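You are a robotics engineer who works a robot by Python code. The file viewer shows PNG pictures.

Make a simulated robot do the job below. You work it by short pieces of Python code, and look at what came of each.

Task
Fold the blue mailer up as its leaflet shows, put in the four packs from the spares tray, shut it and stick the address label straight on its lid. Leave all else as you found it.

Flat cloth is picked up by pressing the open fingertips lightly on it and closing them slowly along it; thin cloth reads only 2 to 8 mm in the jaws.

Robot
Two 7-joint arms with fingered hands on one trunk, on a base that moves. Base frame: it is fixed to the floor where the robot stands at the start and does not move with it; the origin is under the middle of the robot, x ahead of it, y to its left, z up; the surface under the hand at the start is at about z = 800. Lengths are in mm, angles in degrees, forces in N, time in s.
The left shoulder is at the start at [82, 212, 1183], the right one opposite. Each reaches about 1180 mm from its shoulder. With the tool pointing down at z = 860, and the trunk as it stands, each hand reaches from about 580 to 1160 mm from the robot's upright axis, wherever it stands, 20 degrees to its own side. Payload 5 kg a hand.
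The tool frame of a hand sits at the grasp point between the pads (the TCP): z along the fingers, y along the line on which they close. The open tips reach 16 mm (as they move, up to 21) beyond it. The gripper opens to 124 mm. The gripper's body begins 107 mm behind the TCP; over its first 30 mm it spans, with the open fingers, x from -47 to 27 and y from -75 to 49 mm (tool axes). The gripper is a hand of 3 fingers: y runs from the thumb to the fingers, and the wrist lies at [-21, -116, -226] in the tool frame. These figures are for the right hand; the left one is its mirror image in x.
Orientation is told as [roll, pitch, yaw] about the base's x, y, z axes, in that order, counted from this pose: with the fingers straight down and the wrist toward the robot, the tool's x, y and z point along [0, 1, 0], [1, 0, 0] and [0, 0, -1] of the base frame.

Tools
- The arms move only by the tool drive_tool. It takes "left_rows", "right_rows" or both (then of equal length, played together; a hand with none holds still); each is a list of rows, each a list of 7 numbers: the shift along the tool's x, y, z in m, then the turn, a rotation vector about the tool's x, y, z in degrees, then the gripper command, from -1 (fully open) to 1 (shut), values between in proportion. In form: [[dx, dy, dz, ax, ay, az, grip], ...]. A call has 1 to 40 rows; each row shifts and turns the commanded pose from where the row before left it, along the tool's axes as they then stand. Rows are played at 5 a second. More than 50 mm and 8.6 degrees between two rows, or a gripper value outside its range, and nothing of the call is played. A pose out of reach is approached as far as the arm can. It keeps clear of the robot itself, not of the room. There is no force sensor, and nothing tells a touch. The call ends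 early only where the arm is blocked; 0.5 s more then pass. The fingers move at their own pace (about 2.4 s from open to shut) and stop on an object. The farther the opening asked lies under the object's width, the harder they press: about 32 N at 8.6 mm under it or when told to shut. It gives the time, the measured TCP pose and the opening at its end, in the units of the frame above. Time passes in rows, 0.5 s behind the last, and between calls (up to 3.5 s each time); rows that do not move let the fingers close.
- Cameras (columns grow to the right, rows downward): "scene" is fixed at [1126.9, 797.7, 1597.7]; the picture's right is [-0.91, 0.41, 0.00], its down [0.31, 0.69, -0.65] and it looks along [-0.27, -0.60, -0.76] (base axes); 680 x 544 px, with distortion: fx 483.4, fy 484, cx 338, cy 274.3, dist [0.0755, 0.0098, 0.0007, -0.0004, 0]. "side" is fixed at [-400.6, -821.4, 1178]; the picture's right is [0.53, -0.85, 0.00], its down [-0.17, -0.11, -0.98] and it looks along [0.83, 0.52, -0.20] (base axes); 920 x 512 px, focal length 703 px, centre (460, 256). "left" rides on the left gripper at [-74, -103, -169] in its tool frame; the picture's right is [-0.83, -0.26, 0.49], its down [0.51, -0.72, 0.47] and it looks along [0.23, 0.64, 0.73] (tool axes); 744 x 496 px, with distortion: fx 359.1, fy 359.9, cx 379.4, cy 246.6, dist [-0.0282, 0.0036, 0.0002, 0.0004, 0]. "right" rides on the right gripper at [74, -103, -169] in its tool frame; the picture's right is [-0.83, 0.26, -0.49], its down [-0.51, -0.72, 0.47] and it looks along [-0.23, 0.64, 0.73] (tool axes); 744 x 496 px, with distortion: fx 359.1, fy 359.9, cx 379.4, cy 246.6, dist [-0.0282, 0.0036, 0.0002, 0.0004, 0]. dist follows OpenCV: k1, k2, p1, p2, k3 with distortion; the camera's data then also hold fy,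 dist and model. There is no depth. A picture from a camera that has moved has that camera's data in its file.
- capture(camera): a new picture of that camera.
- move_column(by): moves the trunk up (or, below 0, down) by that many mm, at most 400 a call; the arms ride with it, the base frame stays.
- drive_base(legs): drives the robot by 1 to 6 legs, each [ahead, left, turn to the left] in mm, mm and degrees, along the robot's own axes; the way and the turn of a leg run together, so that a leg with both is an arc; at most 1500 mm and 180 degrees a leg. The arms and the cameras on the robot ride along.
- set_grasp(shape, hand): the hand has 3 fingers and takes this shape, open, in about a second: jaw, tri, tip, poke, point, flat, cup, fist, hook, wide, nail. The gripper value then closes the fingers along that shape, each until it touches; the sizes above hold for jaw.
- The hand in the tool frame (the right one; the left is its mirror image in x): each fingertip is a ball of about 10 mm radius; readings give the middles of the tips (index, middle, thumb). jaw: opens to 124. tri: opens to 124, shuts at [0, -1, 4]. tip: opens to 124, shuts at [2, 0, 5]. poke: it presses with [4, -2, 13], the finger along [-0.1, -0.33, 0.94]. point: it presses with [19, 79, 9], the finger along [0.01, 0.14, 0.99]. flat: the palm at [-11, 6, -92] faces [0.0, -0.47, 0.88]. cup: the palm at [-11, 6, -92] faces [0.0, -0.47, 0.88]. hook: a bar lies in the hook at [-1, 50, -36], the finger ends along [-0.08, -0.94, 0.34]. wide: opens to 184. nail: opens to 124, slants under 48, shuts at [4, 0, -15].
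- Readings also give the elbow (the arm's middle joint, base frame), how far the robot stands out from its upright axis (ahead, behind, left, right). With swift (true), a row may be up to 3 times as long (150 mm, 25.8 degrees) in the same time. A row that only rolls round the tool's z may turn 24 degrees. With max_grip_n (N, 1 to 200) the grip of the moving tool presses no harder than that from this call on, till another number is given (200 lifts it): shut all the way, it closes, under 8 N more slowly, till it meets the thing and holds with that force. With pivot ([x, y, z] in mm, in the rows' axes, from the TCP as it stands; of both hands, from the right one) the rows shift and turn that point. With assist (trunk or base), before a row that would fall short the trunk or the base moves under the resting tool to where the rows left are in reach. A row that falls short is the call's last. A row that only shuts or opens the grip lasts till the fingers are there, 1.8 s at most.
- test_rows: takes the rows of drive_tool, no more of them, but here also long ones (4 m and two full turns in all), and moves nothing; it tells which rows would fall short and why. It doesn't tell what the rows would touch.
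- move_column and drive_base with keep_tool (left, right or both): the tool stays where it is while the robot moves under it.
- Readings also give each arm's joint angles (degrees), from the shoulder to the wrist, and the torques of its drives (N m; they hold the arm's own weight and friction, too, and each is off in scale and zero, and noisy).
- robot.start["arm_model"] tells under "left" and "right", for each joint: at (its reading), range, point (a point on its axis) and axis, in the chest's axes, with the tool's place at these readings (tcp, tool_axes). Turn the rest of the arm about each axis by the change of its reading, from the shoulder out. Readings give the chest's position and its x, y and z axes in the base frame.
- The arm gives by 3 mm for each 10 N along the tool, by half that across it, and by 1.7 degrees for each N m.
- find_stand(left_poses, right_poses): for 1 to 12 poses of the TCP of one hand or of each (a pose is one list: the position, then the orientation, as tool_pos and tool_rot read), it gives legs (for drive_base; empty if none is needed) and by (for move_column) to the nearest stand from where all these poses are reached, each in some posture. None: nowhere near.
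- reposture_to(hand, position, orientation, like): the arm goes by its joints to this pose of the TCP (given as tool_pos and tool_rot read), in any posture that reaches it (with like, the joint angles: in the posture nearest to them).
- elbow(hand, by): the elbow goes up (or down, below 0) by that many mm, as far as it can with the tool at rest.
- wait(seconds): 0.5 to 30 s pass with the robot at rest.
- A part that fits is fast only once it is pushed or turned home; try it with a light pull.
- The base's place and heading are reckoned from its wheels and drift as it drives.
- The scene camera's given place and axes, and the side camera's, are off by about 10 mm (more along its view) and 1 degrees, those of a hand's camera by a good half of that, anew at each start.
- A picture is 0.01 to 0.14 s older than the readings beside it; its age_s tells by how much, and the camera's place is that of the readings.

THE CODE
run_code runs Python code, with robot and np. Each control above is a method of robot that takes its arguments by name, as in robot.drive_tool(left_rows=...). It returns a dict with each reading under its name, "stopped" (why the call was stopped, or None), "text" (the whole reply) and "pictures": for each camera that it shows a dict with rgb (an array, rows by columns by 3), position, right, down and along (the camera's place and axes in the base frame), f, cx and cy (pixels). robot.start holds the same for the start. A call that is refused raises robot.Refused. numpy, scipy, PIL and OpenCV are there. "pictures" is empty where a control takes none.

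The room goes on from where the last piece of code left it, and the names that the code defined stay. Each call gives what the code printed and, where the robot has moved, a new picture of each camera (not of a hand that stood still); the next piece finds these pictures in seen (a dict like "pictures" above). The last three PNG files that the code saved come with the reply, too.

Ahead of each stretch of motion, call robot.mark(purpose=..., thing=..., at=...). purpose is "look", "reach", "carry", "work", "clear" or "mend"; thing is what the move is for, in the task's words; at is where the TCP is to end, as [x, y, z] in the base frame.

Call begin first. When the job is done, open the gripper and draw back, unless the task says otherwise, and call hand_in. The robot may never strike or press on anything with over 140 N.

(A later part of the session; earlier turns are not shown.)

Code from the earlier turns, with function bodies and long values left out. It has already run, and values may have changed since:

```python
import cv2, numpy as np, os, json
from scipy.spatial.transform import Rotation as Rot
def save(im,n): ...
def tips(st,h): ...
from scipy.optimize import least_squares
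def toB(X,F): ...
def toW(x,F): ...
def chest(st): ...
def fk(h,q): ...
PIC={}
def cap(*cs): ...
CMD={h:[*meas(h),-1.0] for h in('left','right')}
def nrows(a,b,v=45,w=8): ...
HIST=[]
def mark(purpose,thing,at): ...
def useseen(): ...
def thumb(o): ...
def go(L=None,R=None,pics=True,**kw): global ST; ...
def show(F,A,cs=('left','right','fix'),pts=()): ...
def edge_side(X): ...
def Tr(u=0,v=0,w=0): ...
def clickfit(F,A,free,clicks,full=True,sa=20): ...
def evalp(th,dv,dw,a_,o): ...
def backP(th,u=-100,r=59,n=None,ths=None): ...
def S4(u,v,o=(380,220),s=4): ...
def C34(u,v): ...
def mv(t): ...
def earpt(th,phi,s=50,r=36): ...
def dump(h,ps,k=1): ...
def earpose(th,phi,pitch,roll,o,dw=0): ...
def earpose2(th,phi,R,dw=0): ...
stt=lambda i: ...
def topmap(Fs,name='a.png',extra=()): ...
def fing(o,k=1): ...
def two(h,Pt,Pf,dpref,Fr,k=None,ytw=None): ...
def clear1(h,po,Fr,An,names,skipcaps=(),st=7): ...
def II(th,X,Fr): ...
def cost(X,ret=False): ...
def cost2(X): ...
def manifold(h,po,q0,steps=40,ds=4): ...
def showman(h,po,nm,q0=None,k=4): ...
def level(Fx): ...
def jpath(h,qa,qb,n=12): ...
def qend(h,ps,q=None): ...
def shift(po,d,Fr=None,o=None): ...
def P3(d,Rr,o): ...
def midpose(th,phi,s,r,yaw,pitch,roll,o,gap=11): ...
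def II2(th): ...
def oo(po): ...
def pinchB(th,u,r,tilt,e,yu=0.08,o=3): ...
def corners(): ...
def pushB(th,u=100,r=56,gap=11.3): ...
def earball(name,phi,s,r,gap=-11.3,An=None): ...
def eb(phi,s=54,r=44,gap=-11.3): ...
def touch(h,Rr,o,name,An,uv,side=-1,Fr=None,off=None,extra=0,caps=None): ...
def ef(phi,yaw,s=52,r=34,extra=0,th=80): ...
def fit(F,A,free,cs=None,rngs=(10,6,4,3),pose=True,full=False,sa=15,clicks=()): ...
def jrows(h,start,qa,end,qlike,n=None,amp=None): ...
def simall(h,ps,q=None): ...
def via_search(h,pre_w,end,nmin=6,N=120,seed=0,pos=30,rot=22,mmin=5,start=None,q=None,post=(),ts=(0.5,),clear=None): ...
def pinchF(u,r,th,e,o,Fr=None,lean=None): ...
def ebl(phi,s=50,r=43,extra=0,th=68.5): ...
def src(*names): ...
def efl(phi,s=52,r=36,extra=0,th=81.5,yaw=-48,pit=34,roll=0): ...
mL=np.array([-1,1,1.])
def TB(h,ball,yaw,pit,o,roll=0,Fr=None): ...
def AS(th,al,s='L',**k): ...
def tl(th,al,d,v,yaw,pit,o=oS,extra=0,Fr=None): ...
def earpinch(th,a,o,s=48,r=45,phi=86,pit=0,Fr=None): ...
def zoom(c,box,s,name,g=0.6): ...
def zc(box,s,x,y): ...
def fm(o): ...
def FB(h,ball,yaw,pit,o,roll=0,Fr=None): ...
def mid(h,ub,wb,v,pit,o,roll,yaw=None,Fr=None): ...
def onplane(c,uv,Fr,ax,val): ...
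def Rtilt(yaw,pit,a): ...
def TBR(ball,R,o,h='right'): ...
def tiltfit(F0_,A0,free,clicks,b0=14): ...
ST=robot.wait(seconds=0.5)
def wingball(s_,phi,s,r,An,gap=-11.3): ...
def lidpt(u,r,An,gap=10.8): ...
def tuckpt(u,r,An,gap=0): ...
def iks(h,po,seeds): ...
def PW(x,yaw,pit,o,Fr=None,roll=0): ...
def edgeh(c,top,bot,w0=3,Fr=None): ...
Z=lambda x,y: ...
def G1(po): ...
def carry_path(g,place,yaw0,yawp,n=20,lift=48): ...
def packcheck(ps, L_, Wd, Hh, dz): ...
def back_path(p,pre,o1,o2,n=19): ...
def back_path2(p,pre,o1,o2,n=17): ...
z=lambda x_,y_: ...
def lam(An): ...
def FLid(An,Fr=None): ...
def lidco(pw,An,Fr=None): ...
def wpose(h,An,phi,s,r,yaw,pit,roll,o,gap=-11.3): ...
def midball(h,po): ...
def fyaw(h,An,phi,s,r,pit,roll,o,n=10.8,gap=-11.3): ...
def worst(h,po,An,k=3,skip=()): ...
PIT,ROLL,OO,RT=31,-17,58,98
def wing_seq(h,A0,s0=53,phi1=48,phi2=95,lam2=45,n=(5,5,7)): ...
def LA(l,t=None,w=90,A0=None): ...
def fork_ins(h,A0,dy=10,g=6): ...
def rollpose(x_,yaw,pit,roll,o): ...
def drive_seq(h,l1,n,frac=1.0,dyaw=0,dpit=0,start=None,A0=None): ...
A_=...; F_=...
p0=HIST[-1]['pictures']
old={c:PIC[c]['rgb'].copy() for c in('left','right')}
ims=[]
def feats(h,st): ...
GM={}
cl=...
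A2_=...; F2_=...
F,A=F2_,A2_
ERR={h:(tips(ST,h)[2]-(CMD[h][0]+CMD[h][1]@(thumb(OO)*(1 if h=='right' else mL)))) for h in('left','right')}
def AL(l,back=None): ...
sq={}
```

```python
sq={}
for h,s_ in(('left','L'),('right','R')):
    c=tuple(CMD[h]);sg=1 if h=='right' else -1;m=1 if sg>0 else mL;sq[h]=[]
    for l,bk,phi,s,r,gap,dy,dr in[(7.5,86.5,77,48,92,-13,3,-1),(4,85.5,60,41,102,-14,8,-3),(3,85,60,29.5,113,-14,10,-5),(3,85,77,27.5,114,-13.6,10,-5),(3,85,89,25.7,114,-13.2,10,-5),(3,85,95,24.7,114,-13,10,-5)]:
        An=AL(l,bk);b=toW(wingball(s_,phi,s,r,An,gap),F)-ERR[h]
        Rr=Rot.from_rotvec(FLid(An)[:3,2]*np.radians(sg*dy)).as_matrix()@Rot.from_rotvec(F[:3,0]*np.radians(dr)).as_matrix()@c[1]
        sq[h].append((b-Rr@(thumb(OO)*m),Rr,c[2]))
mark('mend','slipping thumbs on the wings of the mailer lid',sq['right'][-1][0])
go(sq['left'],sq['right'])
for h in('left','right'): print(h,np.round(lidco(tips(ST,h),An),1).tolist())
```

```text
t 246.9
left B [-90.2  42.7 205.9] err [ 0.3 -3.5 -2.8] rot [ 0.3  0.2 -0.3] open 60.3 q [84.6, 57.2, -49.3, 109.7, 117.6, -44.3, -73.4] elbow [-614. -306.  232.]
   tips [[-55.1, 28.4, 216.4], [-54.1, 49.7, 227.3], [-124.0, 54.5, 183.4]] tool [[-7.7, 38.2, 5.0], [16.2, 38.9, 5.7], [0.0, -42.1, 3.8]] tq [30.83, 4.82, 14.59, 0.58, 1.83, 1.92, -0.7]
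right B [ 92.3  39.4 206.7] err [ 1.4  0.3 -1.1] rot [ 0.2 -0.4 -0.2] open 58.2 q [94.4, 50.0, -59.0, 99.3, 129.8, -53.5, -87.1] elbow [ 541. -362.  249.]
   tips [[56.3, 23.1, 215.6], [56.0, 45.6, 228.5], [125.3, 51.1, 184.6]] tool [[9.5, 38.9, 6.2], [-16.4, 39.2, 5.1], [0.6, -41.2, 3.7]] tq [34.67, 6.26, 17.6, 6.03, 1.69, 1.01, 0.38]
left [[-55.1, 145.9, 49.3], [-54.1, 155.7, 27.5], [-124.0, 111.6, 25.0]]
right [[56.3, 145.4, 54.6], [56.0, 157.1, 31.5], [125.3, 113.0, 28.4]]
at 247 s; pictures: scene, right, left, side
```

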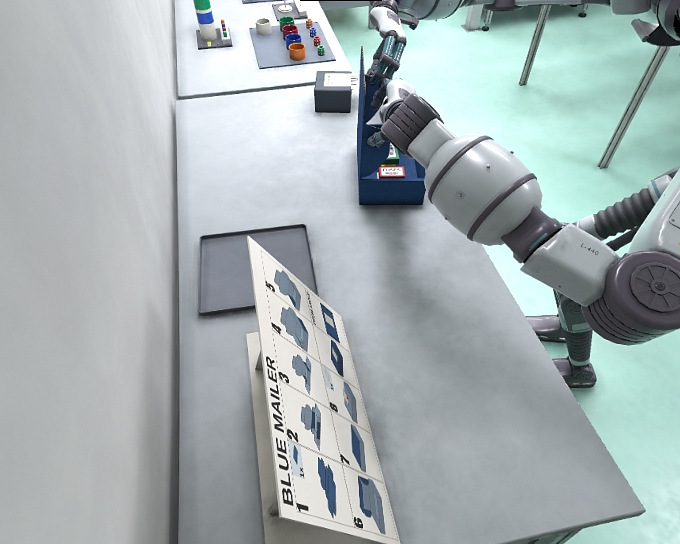

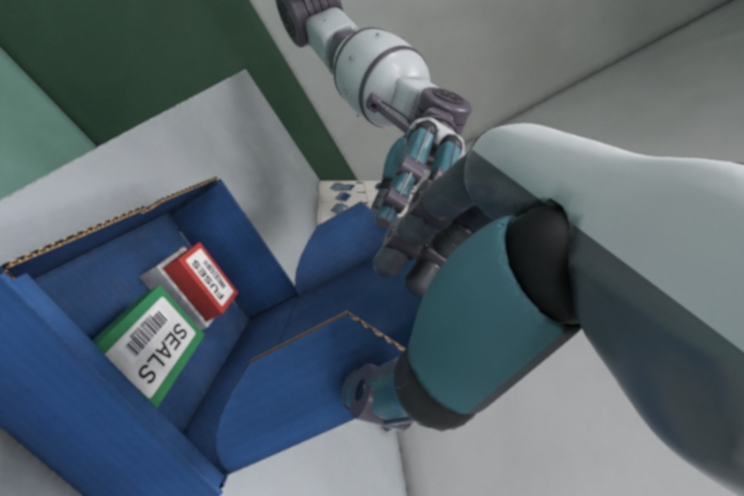

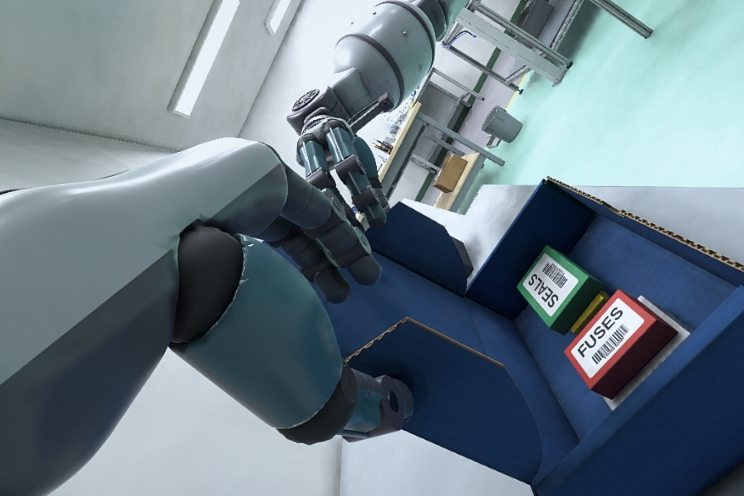

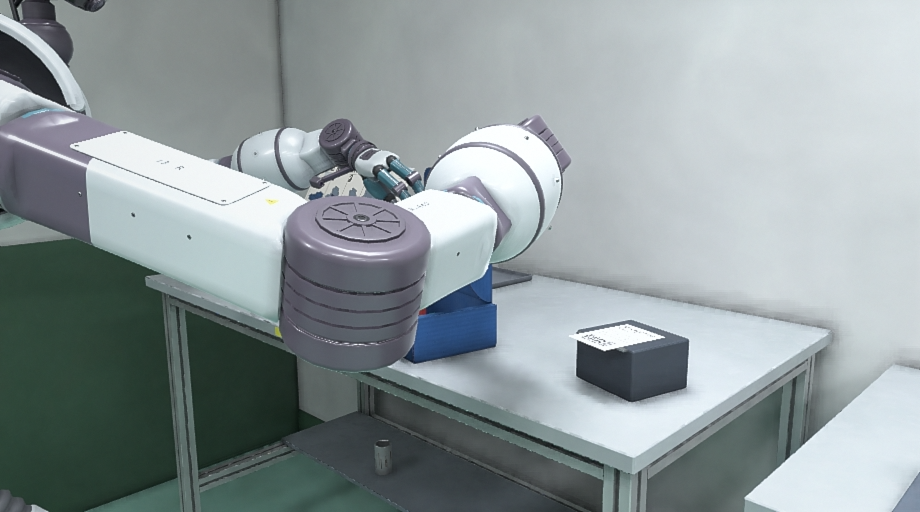

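```python
useseen()
cl=[('left','wingL',-175.5,276,np.array([407.,318.])),('left','wingL',-175.5,219,np.array([503.,365.])),('right','wingR',175.5,276,np.array([347.,312.])),('right','wingR',175.5,219,np.array([251.,360.]))]
F_,A_=fit(F,dict(AL(3,85.5),wingL=88,wingR=88),['back','lid','front','wingL','wingR','tuck'],rngs=(10,6,4,3),sa=6,full=False,clicks=cl)
show(F_,A_)
print(toB(F_[:3,3],F),lam(A_))
for h in('left','right'): print(h,np.round(lidco(tips(ST,h),A_,F_),1).tolist())
def resid(h,s=None):
    s=s or ST;pts,axs,Rw,pt,g=feats(h,s)
    return np.round([s[h+'_joint torques'][j]-np.array([axs[j]@np.cross(Rw[:,k],g) for k in range(3)]+[axs[j]@np.cross(axs[5],g),axs[j]@np.cross(np.cross(axs[5],axs[4]),g),1])@GM[h][j] for j in(4,5,6)],2)
print(resid('left'),resid('right'))
```

```text
fit shift [ 1.9 -0.3  0.1] {'back': (87.5, 83), 'lid': (4.1, 80), 'front': (87.4, 53), 'wingL': (90.8, 17), 'wingR': (89.5, 30), 'tuck': (-0.8, 24)} n [300, 84, 80, 53] mad 0.41
[ 1.9 -0.3  0. ] 1.6271417786481948
left [[-56.9, 144.4, 49.3], [-55.9, 154.7, 27.7], [-125.7, 110.7, 24.0]]
right [[54.4, 143.8, 54.7], [54.2, 156.0, 31.9], [123.5, 112.0, 27.8]]
[0.4 0.3 0.1] [ 0.3 -0.1 -0. ]
at 247 s; pictures: a.png, b.png, c.png
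```

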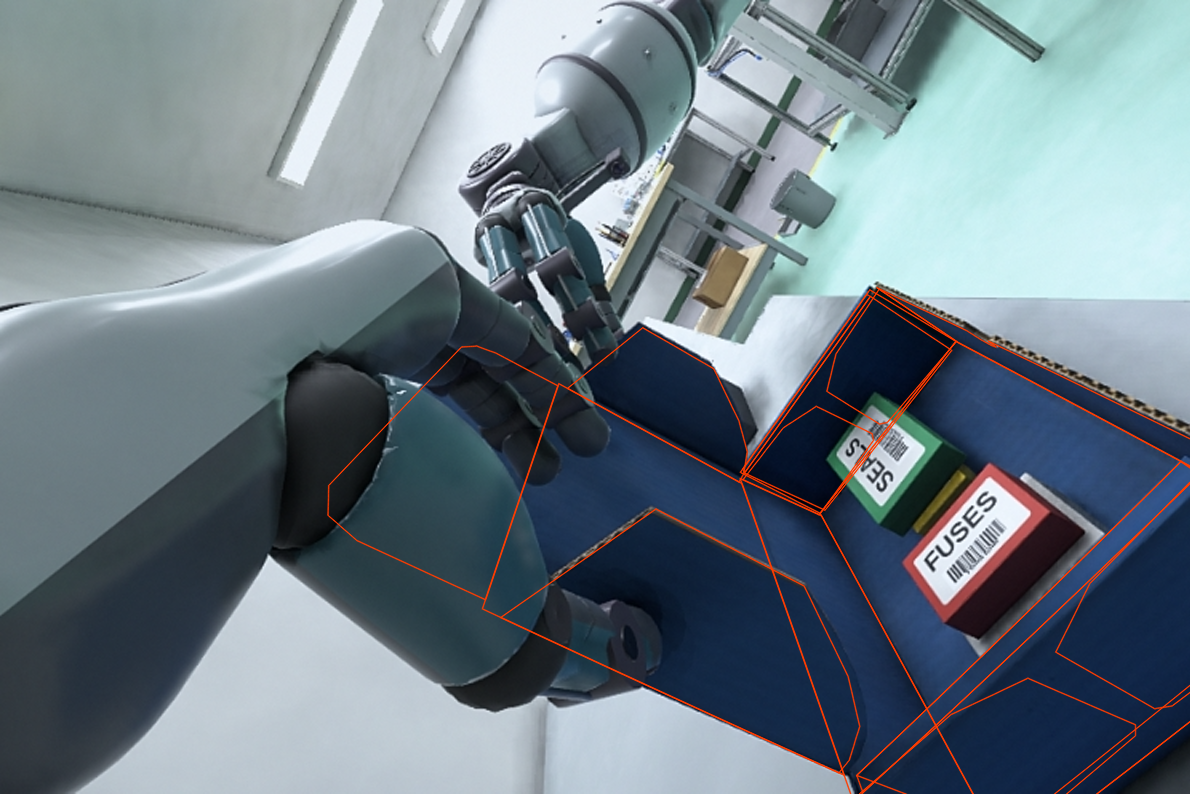

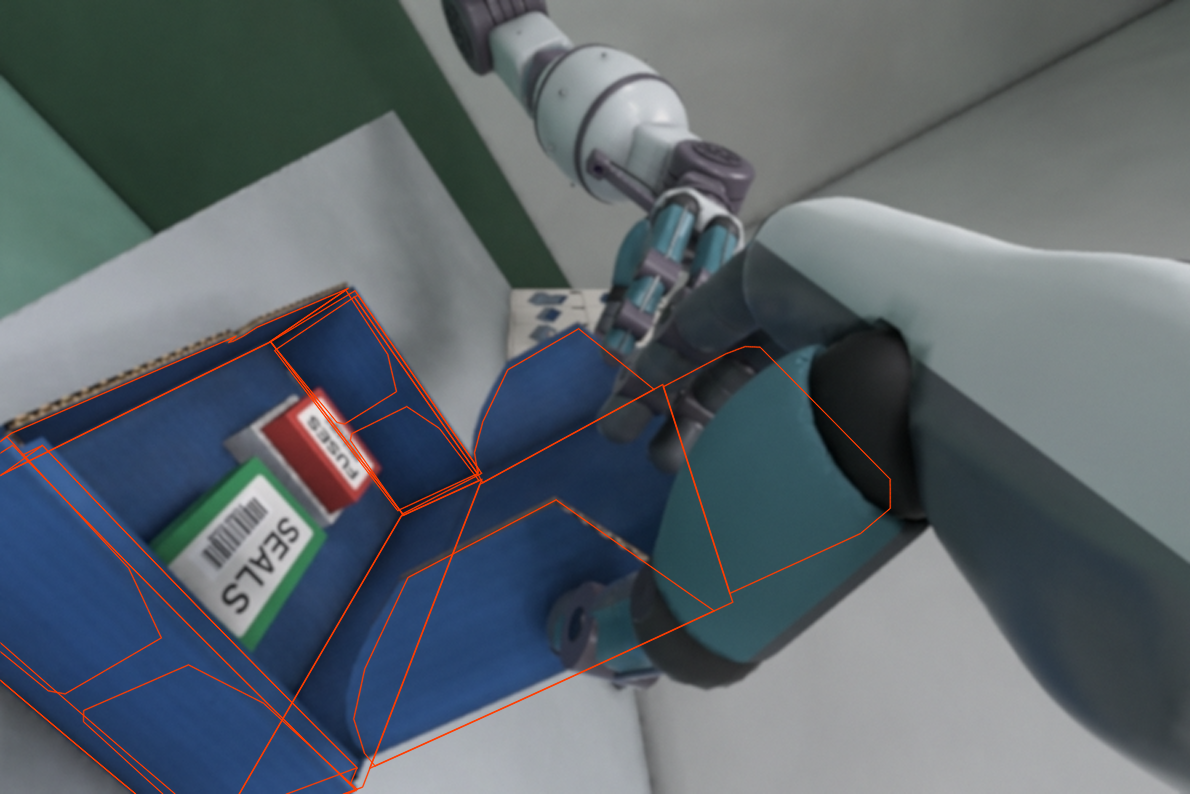

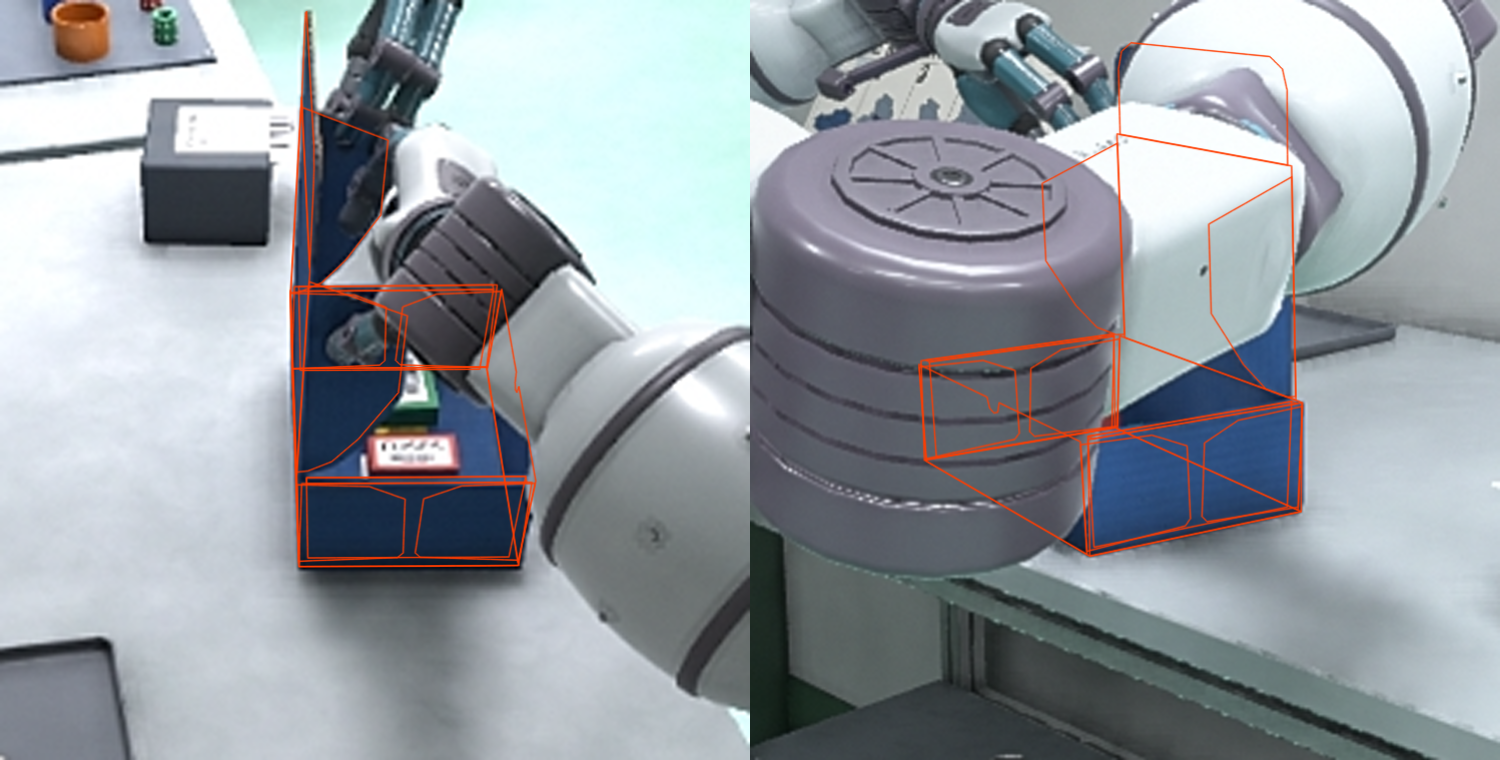

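```python
F,A=F_,A_
def drive2(h,l1,n,frac,dyaw,sqz,spiral,A0=None):
    ps,As=drive_seq(h,l1,n,frac,dyaw,A0=A0);sg=1 if h=='right' else -1;out=[]
    for i,(po,An) in enumerate(zip(ps,As)):
        out.append(shift(po,(-sg*sqz,0,-spiral*min(1,(i+1)/(0.6*n))),Fr=FLid(An)))
    return out,As
DS={h:drive2(h,47,10,0.8,0,3.0,6) for h in('left','right')}
for h in DS:
    ps,As=DS[h];q,e,m,dq,Q=simall(h,ps);print(h,np.round(q),round(e),round(m),round(dq),[(a,b,c,float(d)) for a,b,c,d in worst(h,ps[-1],As[-1],3)])
first={h:[shift(tuple(CMD[h]),((-3 if h=='right' else 3),0,-0.5))] for h in DS}
mark('work','tilt the mailer lid so its wings enter the box',DS['right'][0][4][0])
go(first['left']+DS['left'][0][:5],first['right']+DS['right'][0][:5])
An=DS['left'][1][4];print(lam(An))
for h in('left','right'): print(h,np.round(lidco(tips(ST,h),An),1).tolist(),resid(h))
```

```text
left [  61.   65.  -43.  127.  110.  -19. -109.] 0 17 5 [('mid', 5, 'tuck', 6.7), ('mid', 5, 'lid', 6.7), ('mid', 4, 'tuck', 10.9)]
right [  69.   59.  -48.  118.  127.  -34. -128.] 0 26 5 [('mid', 5, 'lid', 14.9), ('mid', 5, 'tuck', 14.9), ('thb', 7, 'wingR', 16.1)]
t 249.0
left B [-88.9  -3.9 179.3] err [ 0.4 -4.5 -2.1] rot [ 0.1  0.3 -0.1] open 57.6 q [75.2, 63.1, -48.2, 121.5, 111.1, -30.1, -86.2] elbow [-653. -354.  227.]
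   tips [[-53.8, -20.6, 184.9], [-52.8, -3.7, 201.8], [-119.5, 12.9, 162.9]] tool [[-7.7, 38.2, 5.0], [16.2, 38.9, 5.7], [0.0, -38.4, 3.8]] tq [25.2, 9.29, 13.92, 0.76, 1.32, 1.57, -0.72]
right B [ 86.7  -5.9 177.4] err [ 0.6 -0.  -0.4] rot [-0.2  0.  -0. ] open 56.1 q [84.1, 56.4, -55.4, 111.6, 127.3, -41.8, -103.9] elbow [ 569. -427.  227.]
   tips [[50.7, -24.3, 181.1], [50.5, -6.8, 200.3], [118.1, 11.5, 161.9]] tool [[9.5, 38.9, 6.2], [-16.4, 39.2, 5.1], [-0.6, -39.0, 2.8]] tq [30.73, 9.46, 17.39, 6.75, 1.34, 0.85, 0.52]
24.313570889324097
left [[-53.8, 143.9, 47.8], [-52.8, 152.3, 25.4], [-119.5, 110.0, 26.3]] [ 0.2 -0.2  0. ]
right [[50.7, 141.9, 52.6], [50.5, 152.2, 28.8], [118.1, 109.7, 27.9]] [ 0.1 -0.3  0.1]
at 249 s; pictures: scene, right, left, side
```

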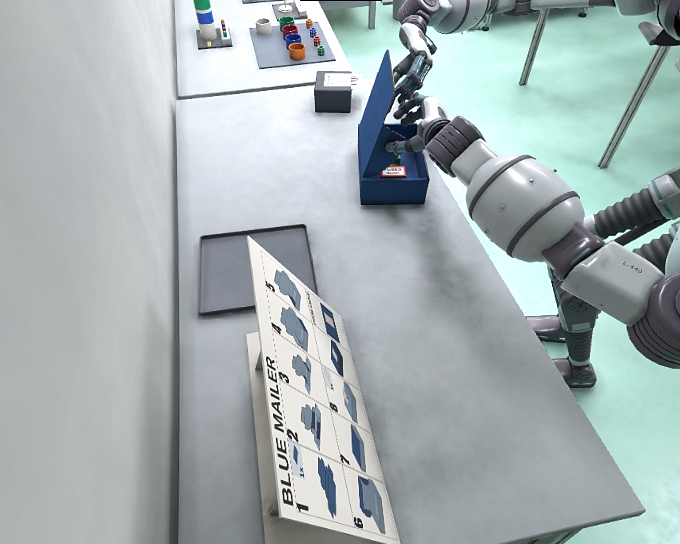

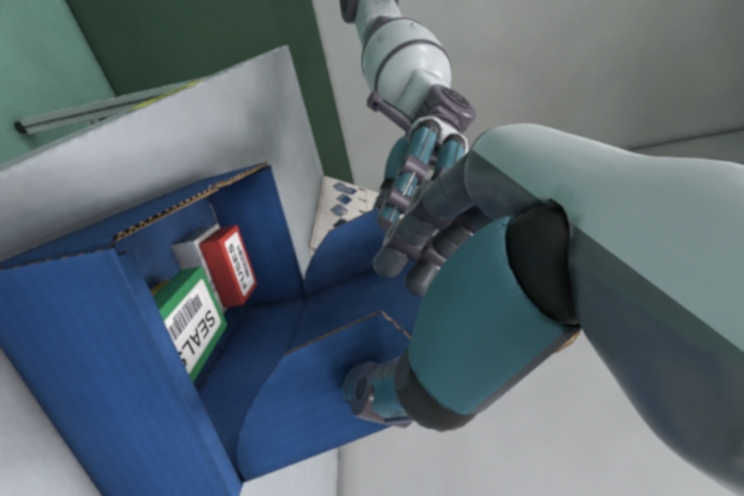

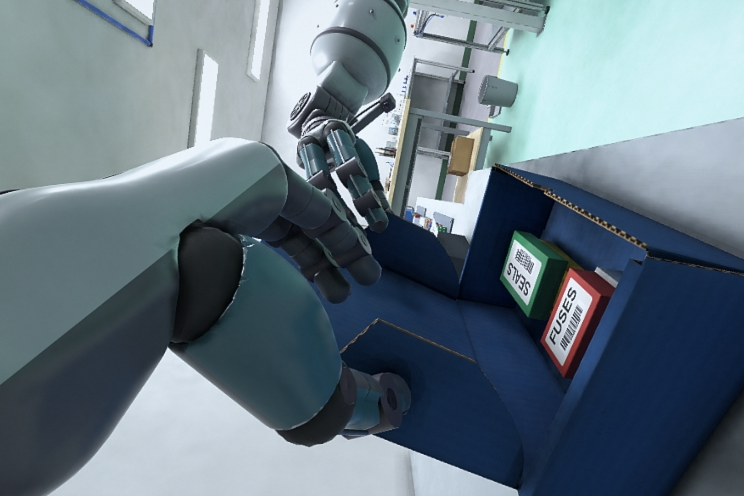

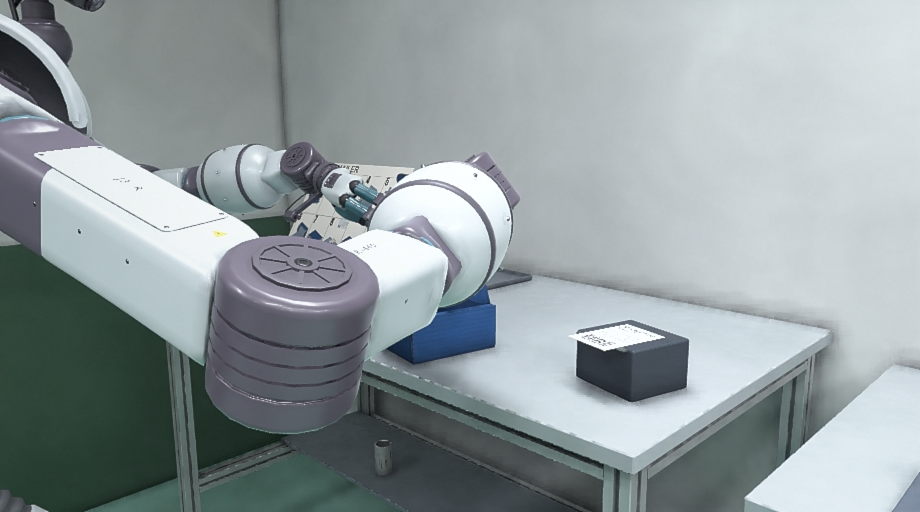

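```python
useseen()
cl=[('left','wingL',-175.5,276,np.array([378.,319.5])),('left','wingL',-175.5,219,np.array([474.,362.])),('right','wingR',175.5,276,np.array([382.,311.])),('right','wingR',175.5,219,np.array([284.,355.]))]
F_,A_=fit(F@Tr(0,-3,0),dict(AL(19,88),wingL=99,wingR=99),['back','lid','front','wingL','wingR','tuck'],rngs=(10,6,4,3),sa=6,full=True,clicks=cl)
show(F_,A_)
print(toB(F_[:3,3],F),lam(A_))
for h in('left','right'): print(h,np.round(lidco(tips(ST,h),A_,F_),1).tolist())
```

```text
fit shift [ 0.1 -0.3 -0.4  0.3 -0.1  0.2] {'back': (86.7, 81), 'lid': (20.6, 65), 'front': (86.3, 29), 'wingL': (99.7, 12), 'wingR': (109.1, 25), 'tuck': (-2.4, 28)} n [303, 67, 71, 58] mad 0.38
[ 0.1 -3.3 -0.4] 17.32754685914614
left [[-53.6, 136.6, 61.3], [-52.6, 147.6, 40.1], [-119.3, 105.5, 35.8]]
right [[50.9, 134.1, 66.3], [50.8, 147.0, 43.9], [118.3, 104.9, 38.4]]
at 249 s; pictures: a.png, b.png, c.png
```

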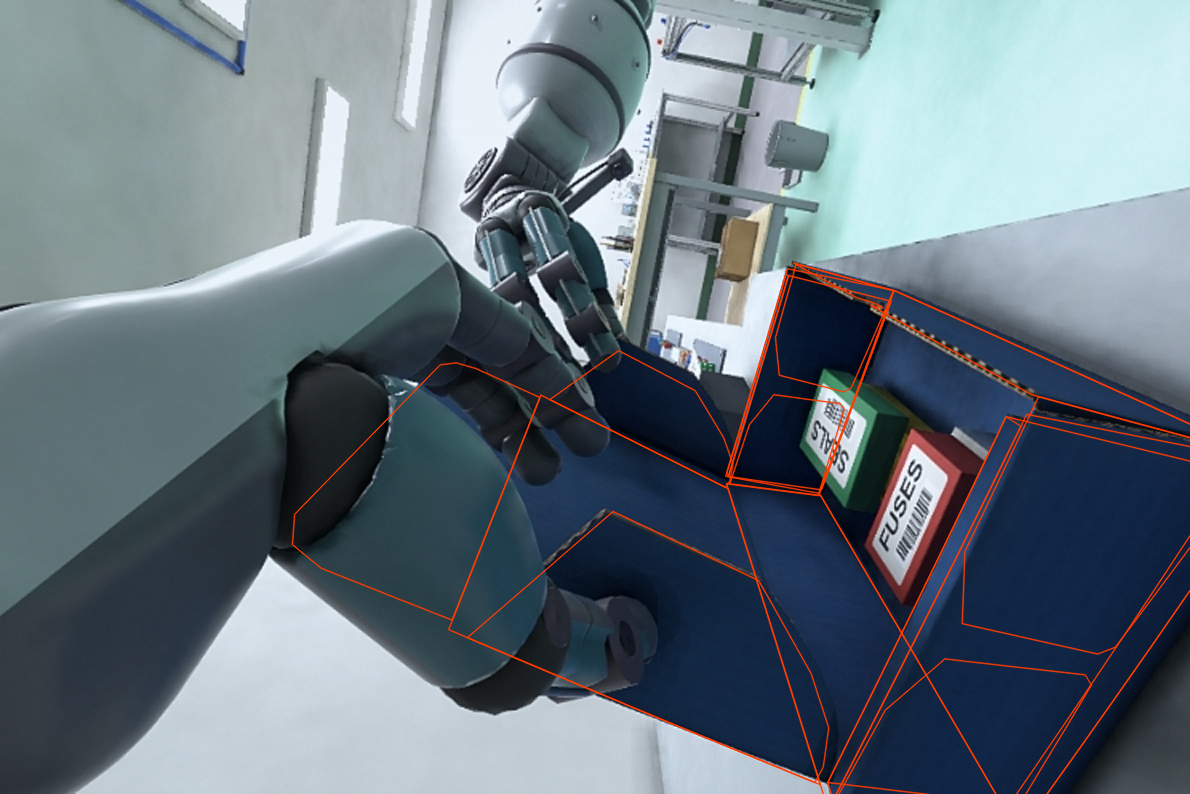

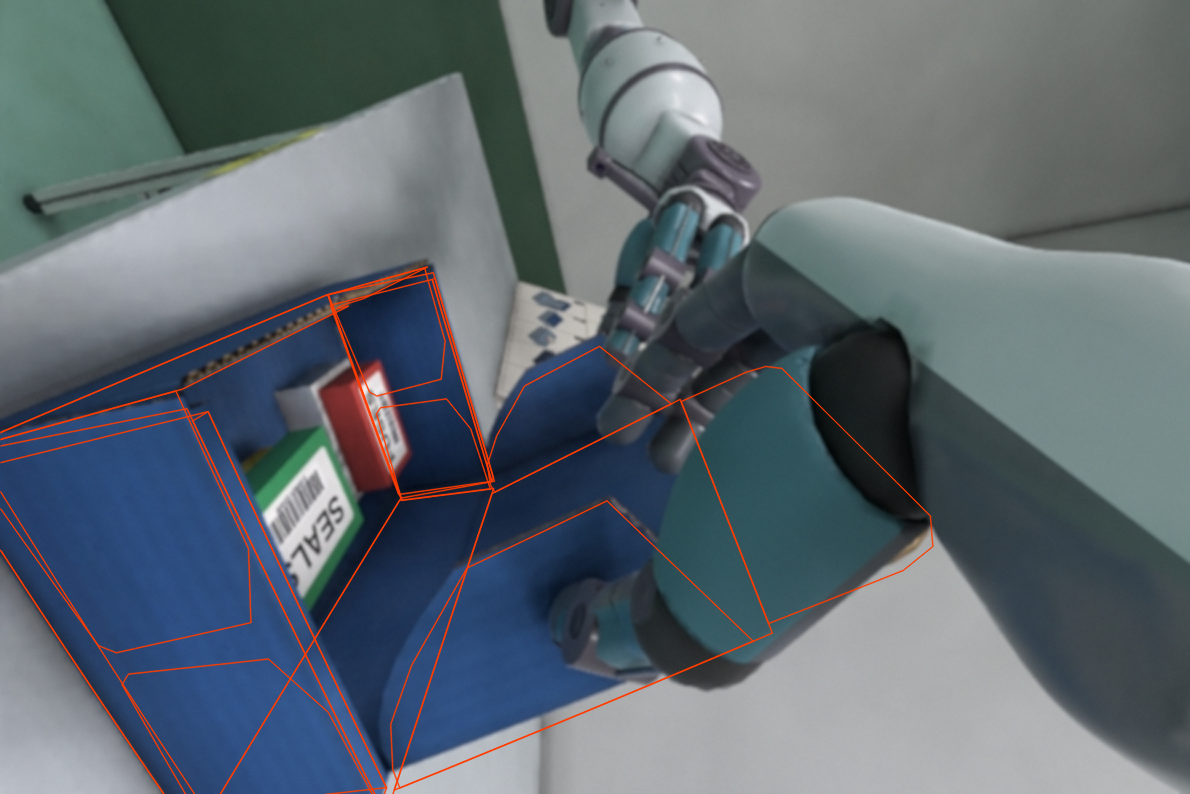

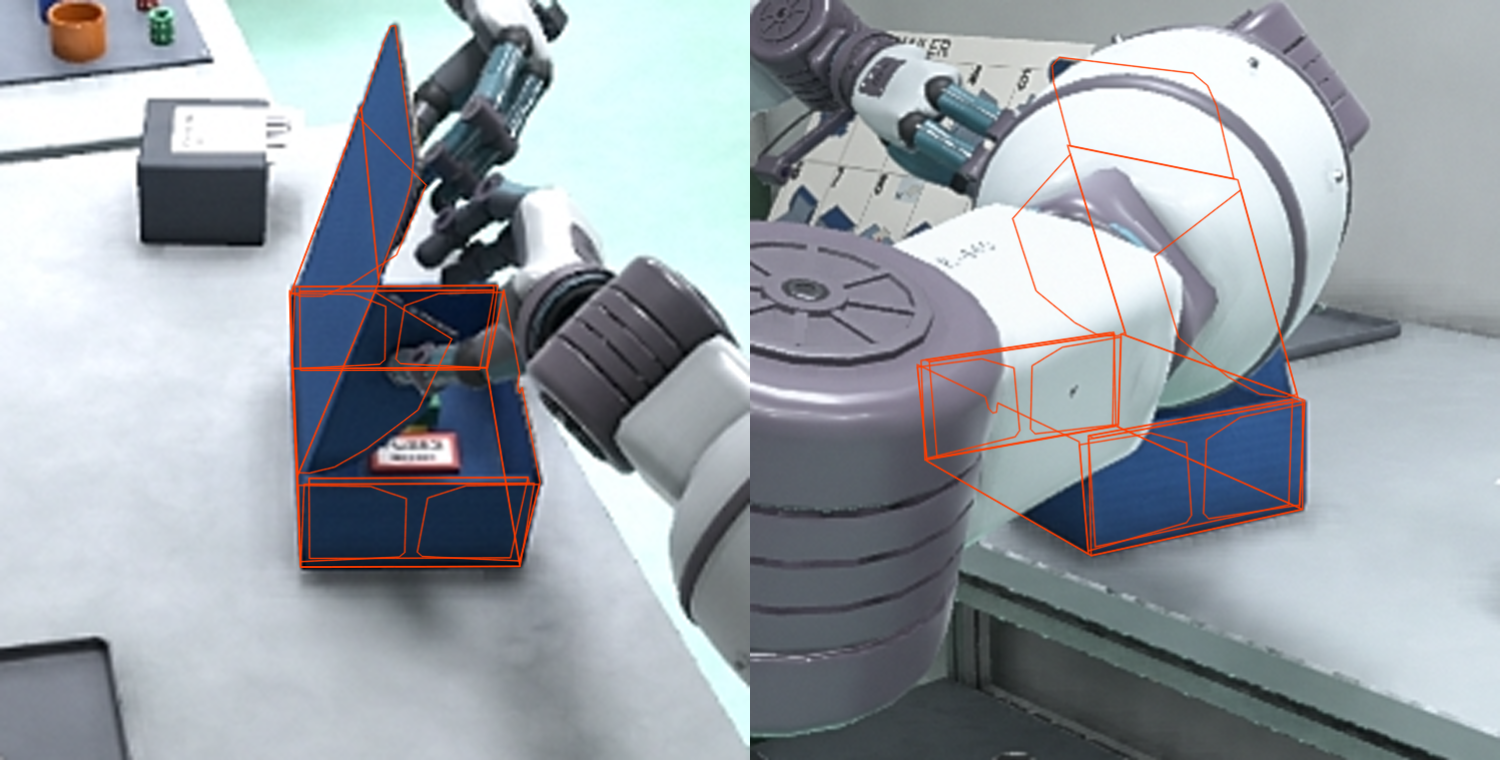

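```python
F,A=level(F_),dict(A_,wingR=100);A['lid']+=0.7
DS={h:drive2(h,47,7,0.6,0,0,0) for h in('left','right')}
sq={}
for h in DS:
    ps,As=DS[h];sg=1 if h=='right' else -1
    sq[h]=[shift(p,(sg*min(4,1.5*(i+1)),0,0)) for i,p in enumerate(ps)]
    q,e,m,dq,Q=simall(h,sq[h]);print(h,np.round(q),round(e),round(m),round(dq),[(a,b,c,float(d)) for a,b,c,d in worst(h,sq[h][-1],As[-1],3)])
mark('work','tilt the mailer lid so its wings enter the box',sq['right'][-1][0])
go(sq['left'],sq['right'])
cap('left','scene');early={c:PIC[c]['rgb'].copy() for c in('left','scene')}
save(early['left'],'a.png')
An=DS['left'][1][-1]
for h in('left','right'): print(h,np.round(lidco(tips(ST,h),An),1).tolist(),resid(h))
```

```text
left [  60.   65.  -43.  128.  111.  -18. -111.] 0 16 4 [('mid', 5, 'lid', 15.3), ('mid', 5, 'tuck', 15.8), ('mid', 4, 'tuck', 19.7)]
right [  68.   60.  -49.  119.  129.  -33. -129.] 0 25 4 [('thb', 7, 'wingR', 20.9), ('mid', 5, 'lid', 23.9), ('mid', 5, 'tuck', 24.4)]
t 251.5
left B [-94.2 -40.  131.9] err [-0.9 -3.7 -2.4] rot [0.3 0.3 0.1] open 58.0 q [59.5, 65.9, -43.6, 128.2, 110.4, -18.0, -110.1] elbow [-668. -407.  198.]
   tips [[-59.1, -57.7, 132.2], [-58.1, -46.7, 153.4], [-126.6, -18.0, 120.8]] tool [[-7.7, 38.2, 5.0], [16.2, 38.9, 5.7], [0.0, -40.5, 3.8]] tq [20.72, 15.57, 12.71, 2.67, 0.82, 1.59, -0.79]
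right B [ 89.8 -41.4 128.6] err [-0.2 -0.6  0.8] rot [ 0.  0. -0.] open 56.9 q [68.2, 59.7, -48.4, 118.6, 128.0, -33.4, -128.3] elbow [ 579. -494.  184.]
   tips [[53.7, -59.9, 126.7], [53.6, -49.0, 150.2], [121.8, -20.5, 118.4]] tool [[9.5, 38.9, 6.2], [-16.4, 39.2, 5.1], [0.1, -39.5, 2.6]] tq [25.15, 16.1, 16.06, 8.09, 0.99, 0.91, 0.4]
left [[-59.1, 143.1, 53.1], [-58.1, 149.5, 30.0], [-126.6, 106.4, 34.3]] [-0.1 -0.1 -0.1]
right [[53.7, 140.9, 58.6], [53.6, 149.1, 34.0], [121.8, 106.5, 37.8]] [-0.2 -0.1  0. ]
at 252 s; pictures: scene, right, left, side, a.png
```

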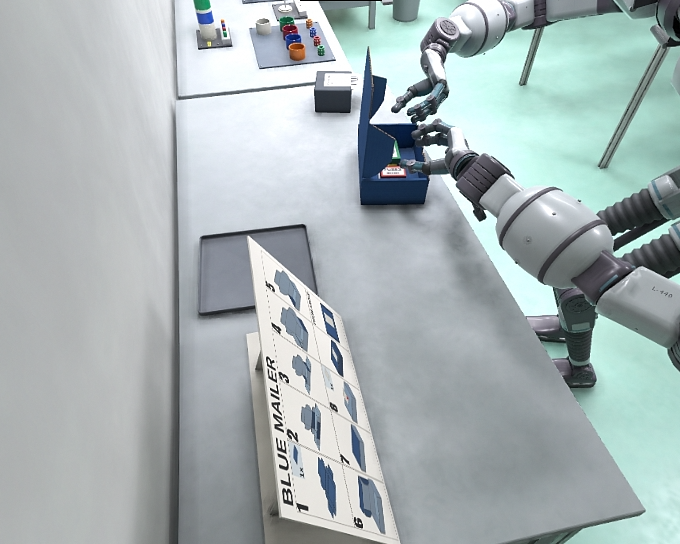

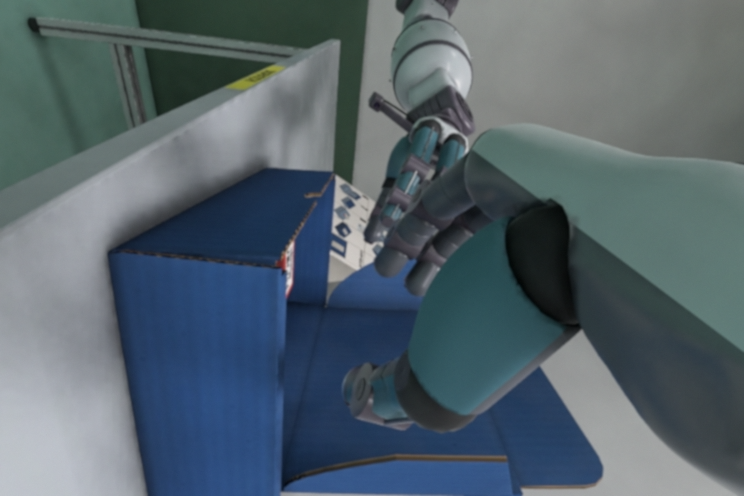

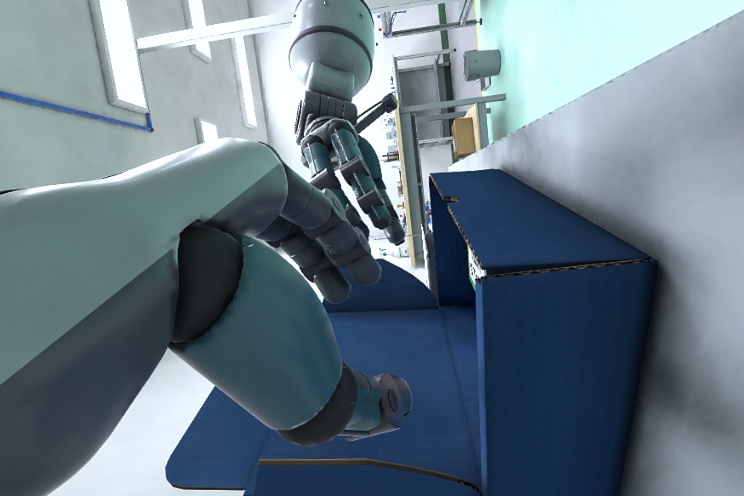

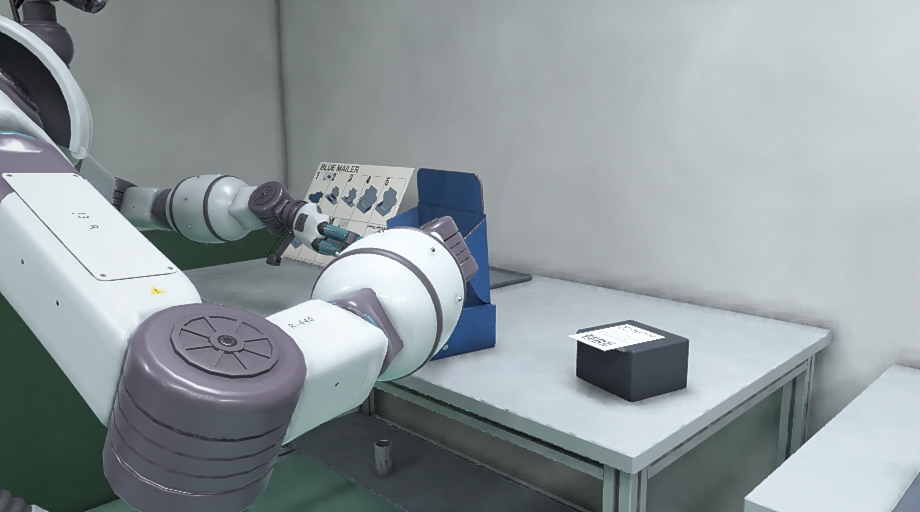

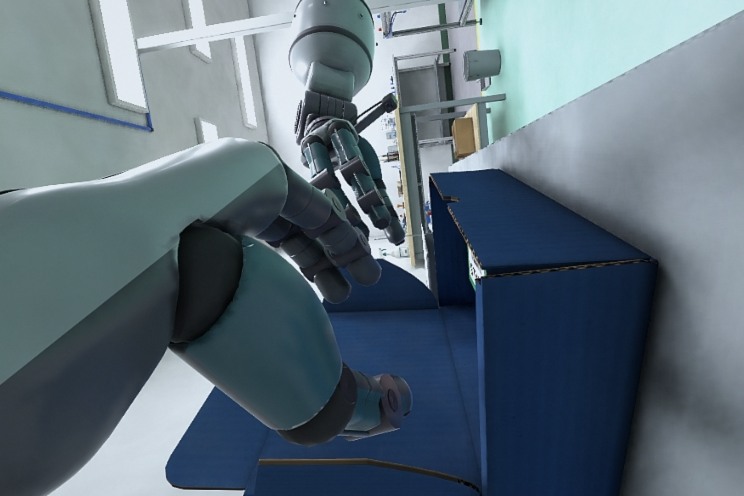

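```python
useseen()
cl=[('left','wingL',-175.5,276,np.array([259.,462.])),('left','wingL',-175.5,219,np.array([367.,461.])),('right','wingR',175.5,276,np.array([507.,459.])),('right','wingR',175.5,219,np.array([396.,457.]))]
Fc,Ac=clickfit(F,dict(AL(7,86),wingL=65,wingR=65),['lid','wingL','wingR'],cl,full=False)
F_,A_=fit(F,dict(AL(7,86),wingL=Ac['wingL'],wingR=Ac['wingR']),['back','lid','front','wingL','wingR','tuck'],rngs=(12,8,5,3),sa=6,full=False,clicks=cl)
show(F_,A_)
print(toB(F_[:3,3],F),lam(A_),[round(edge_side(toW([a,b,0],F_))) for a,b in((-122,-79),(122,-79),(122,79),(-122,79))])
for h in('left','right'): print(h,np.round(lidco(tips(ST,h),A_,F_),1).tolist())
```

```text
click [ -1.4 -12.5   0.    0.    0.   -0.2] {'lid': np.float64(7.1), 'wingL': np.float64(67.2), 'wingR': np.float64(67.8)} [0.2 0.5 0.7 0.7]
fit shift [-0.5 -0.  -0. ] {'back': (87.3, 80), 'lid': (8.3, 72), 'front': (85.1, 34), 'wingL': (69.7, 12), 'wingR': (72.4, 45), 'tuck': (0.9, 73)} n [335, 123, 34, 102] mad 0.48
[-0.5 -0.   0. ] 5.5889671927534295 [84, 33, 188, 239]
left [[-58.6, 72.1, 133.7], [-57.5, 92.1, 120.7], [-126.0, 57.0, 95.3]]
right [[54.3, 66.8, 136.4], [54.1, 89.2, 123.3], [122.3, 54.8, 98.0]]
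at 252 s; pictures: a.png, b.png, c.png
```

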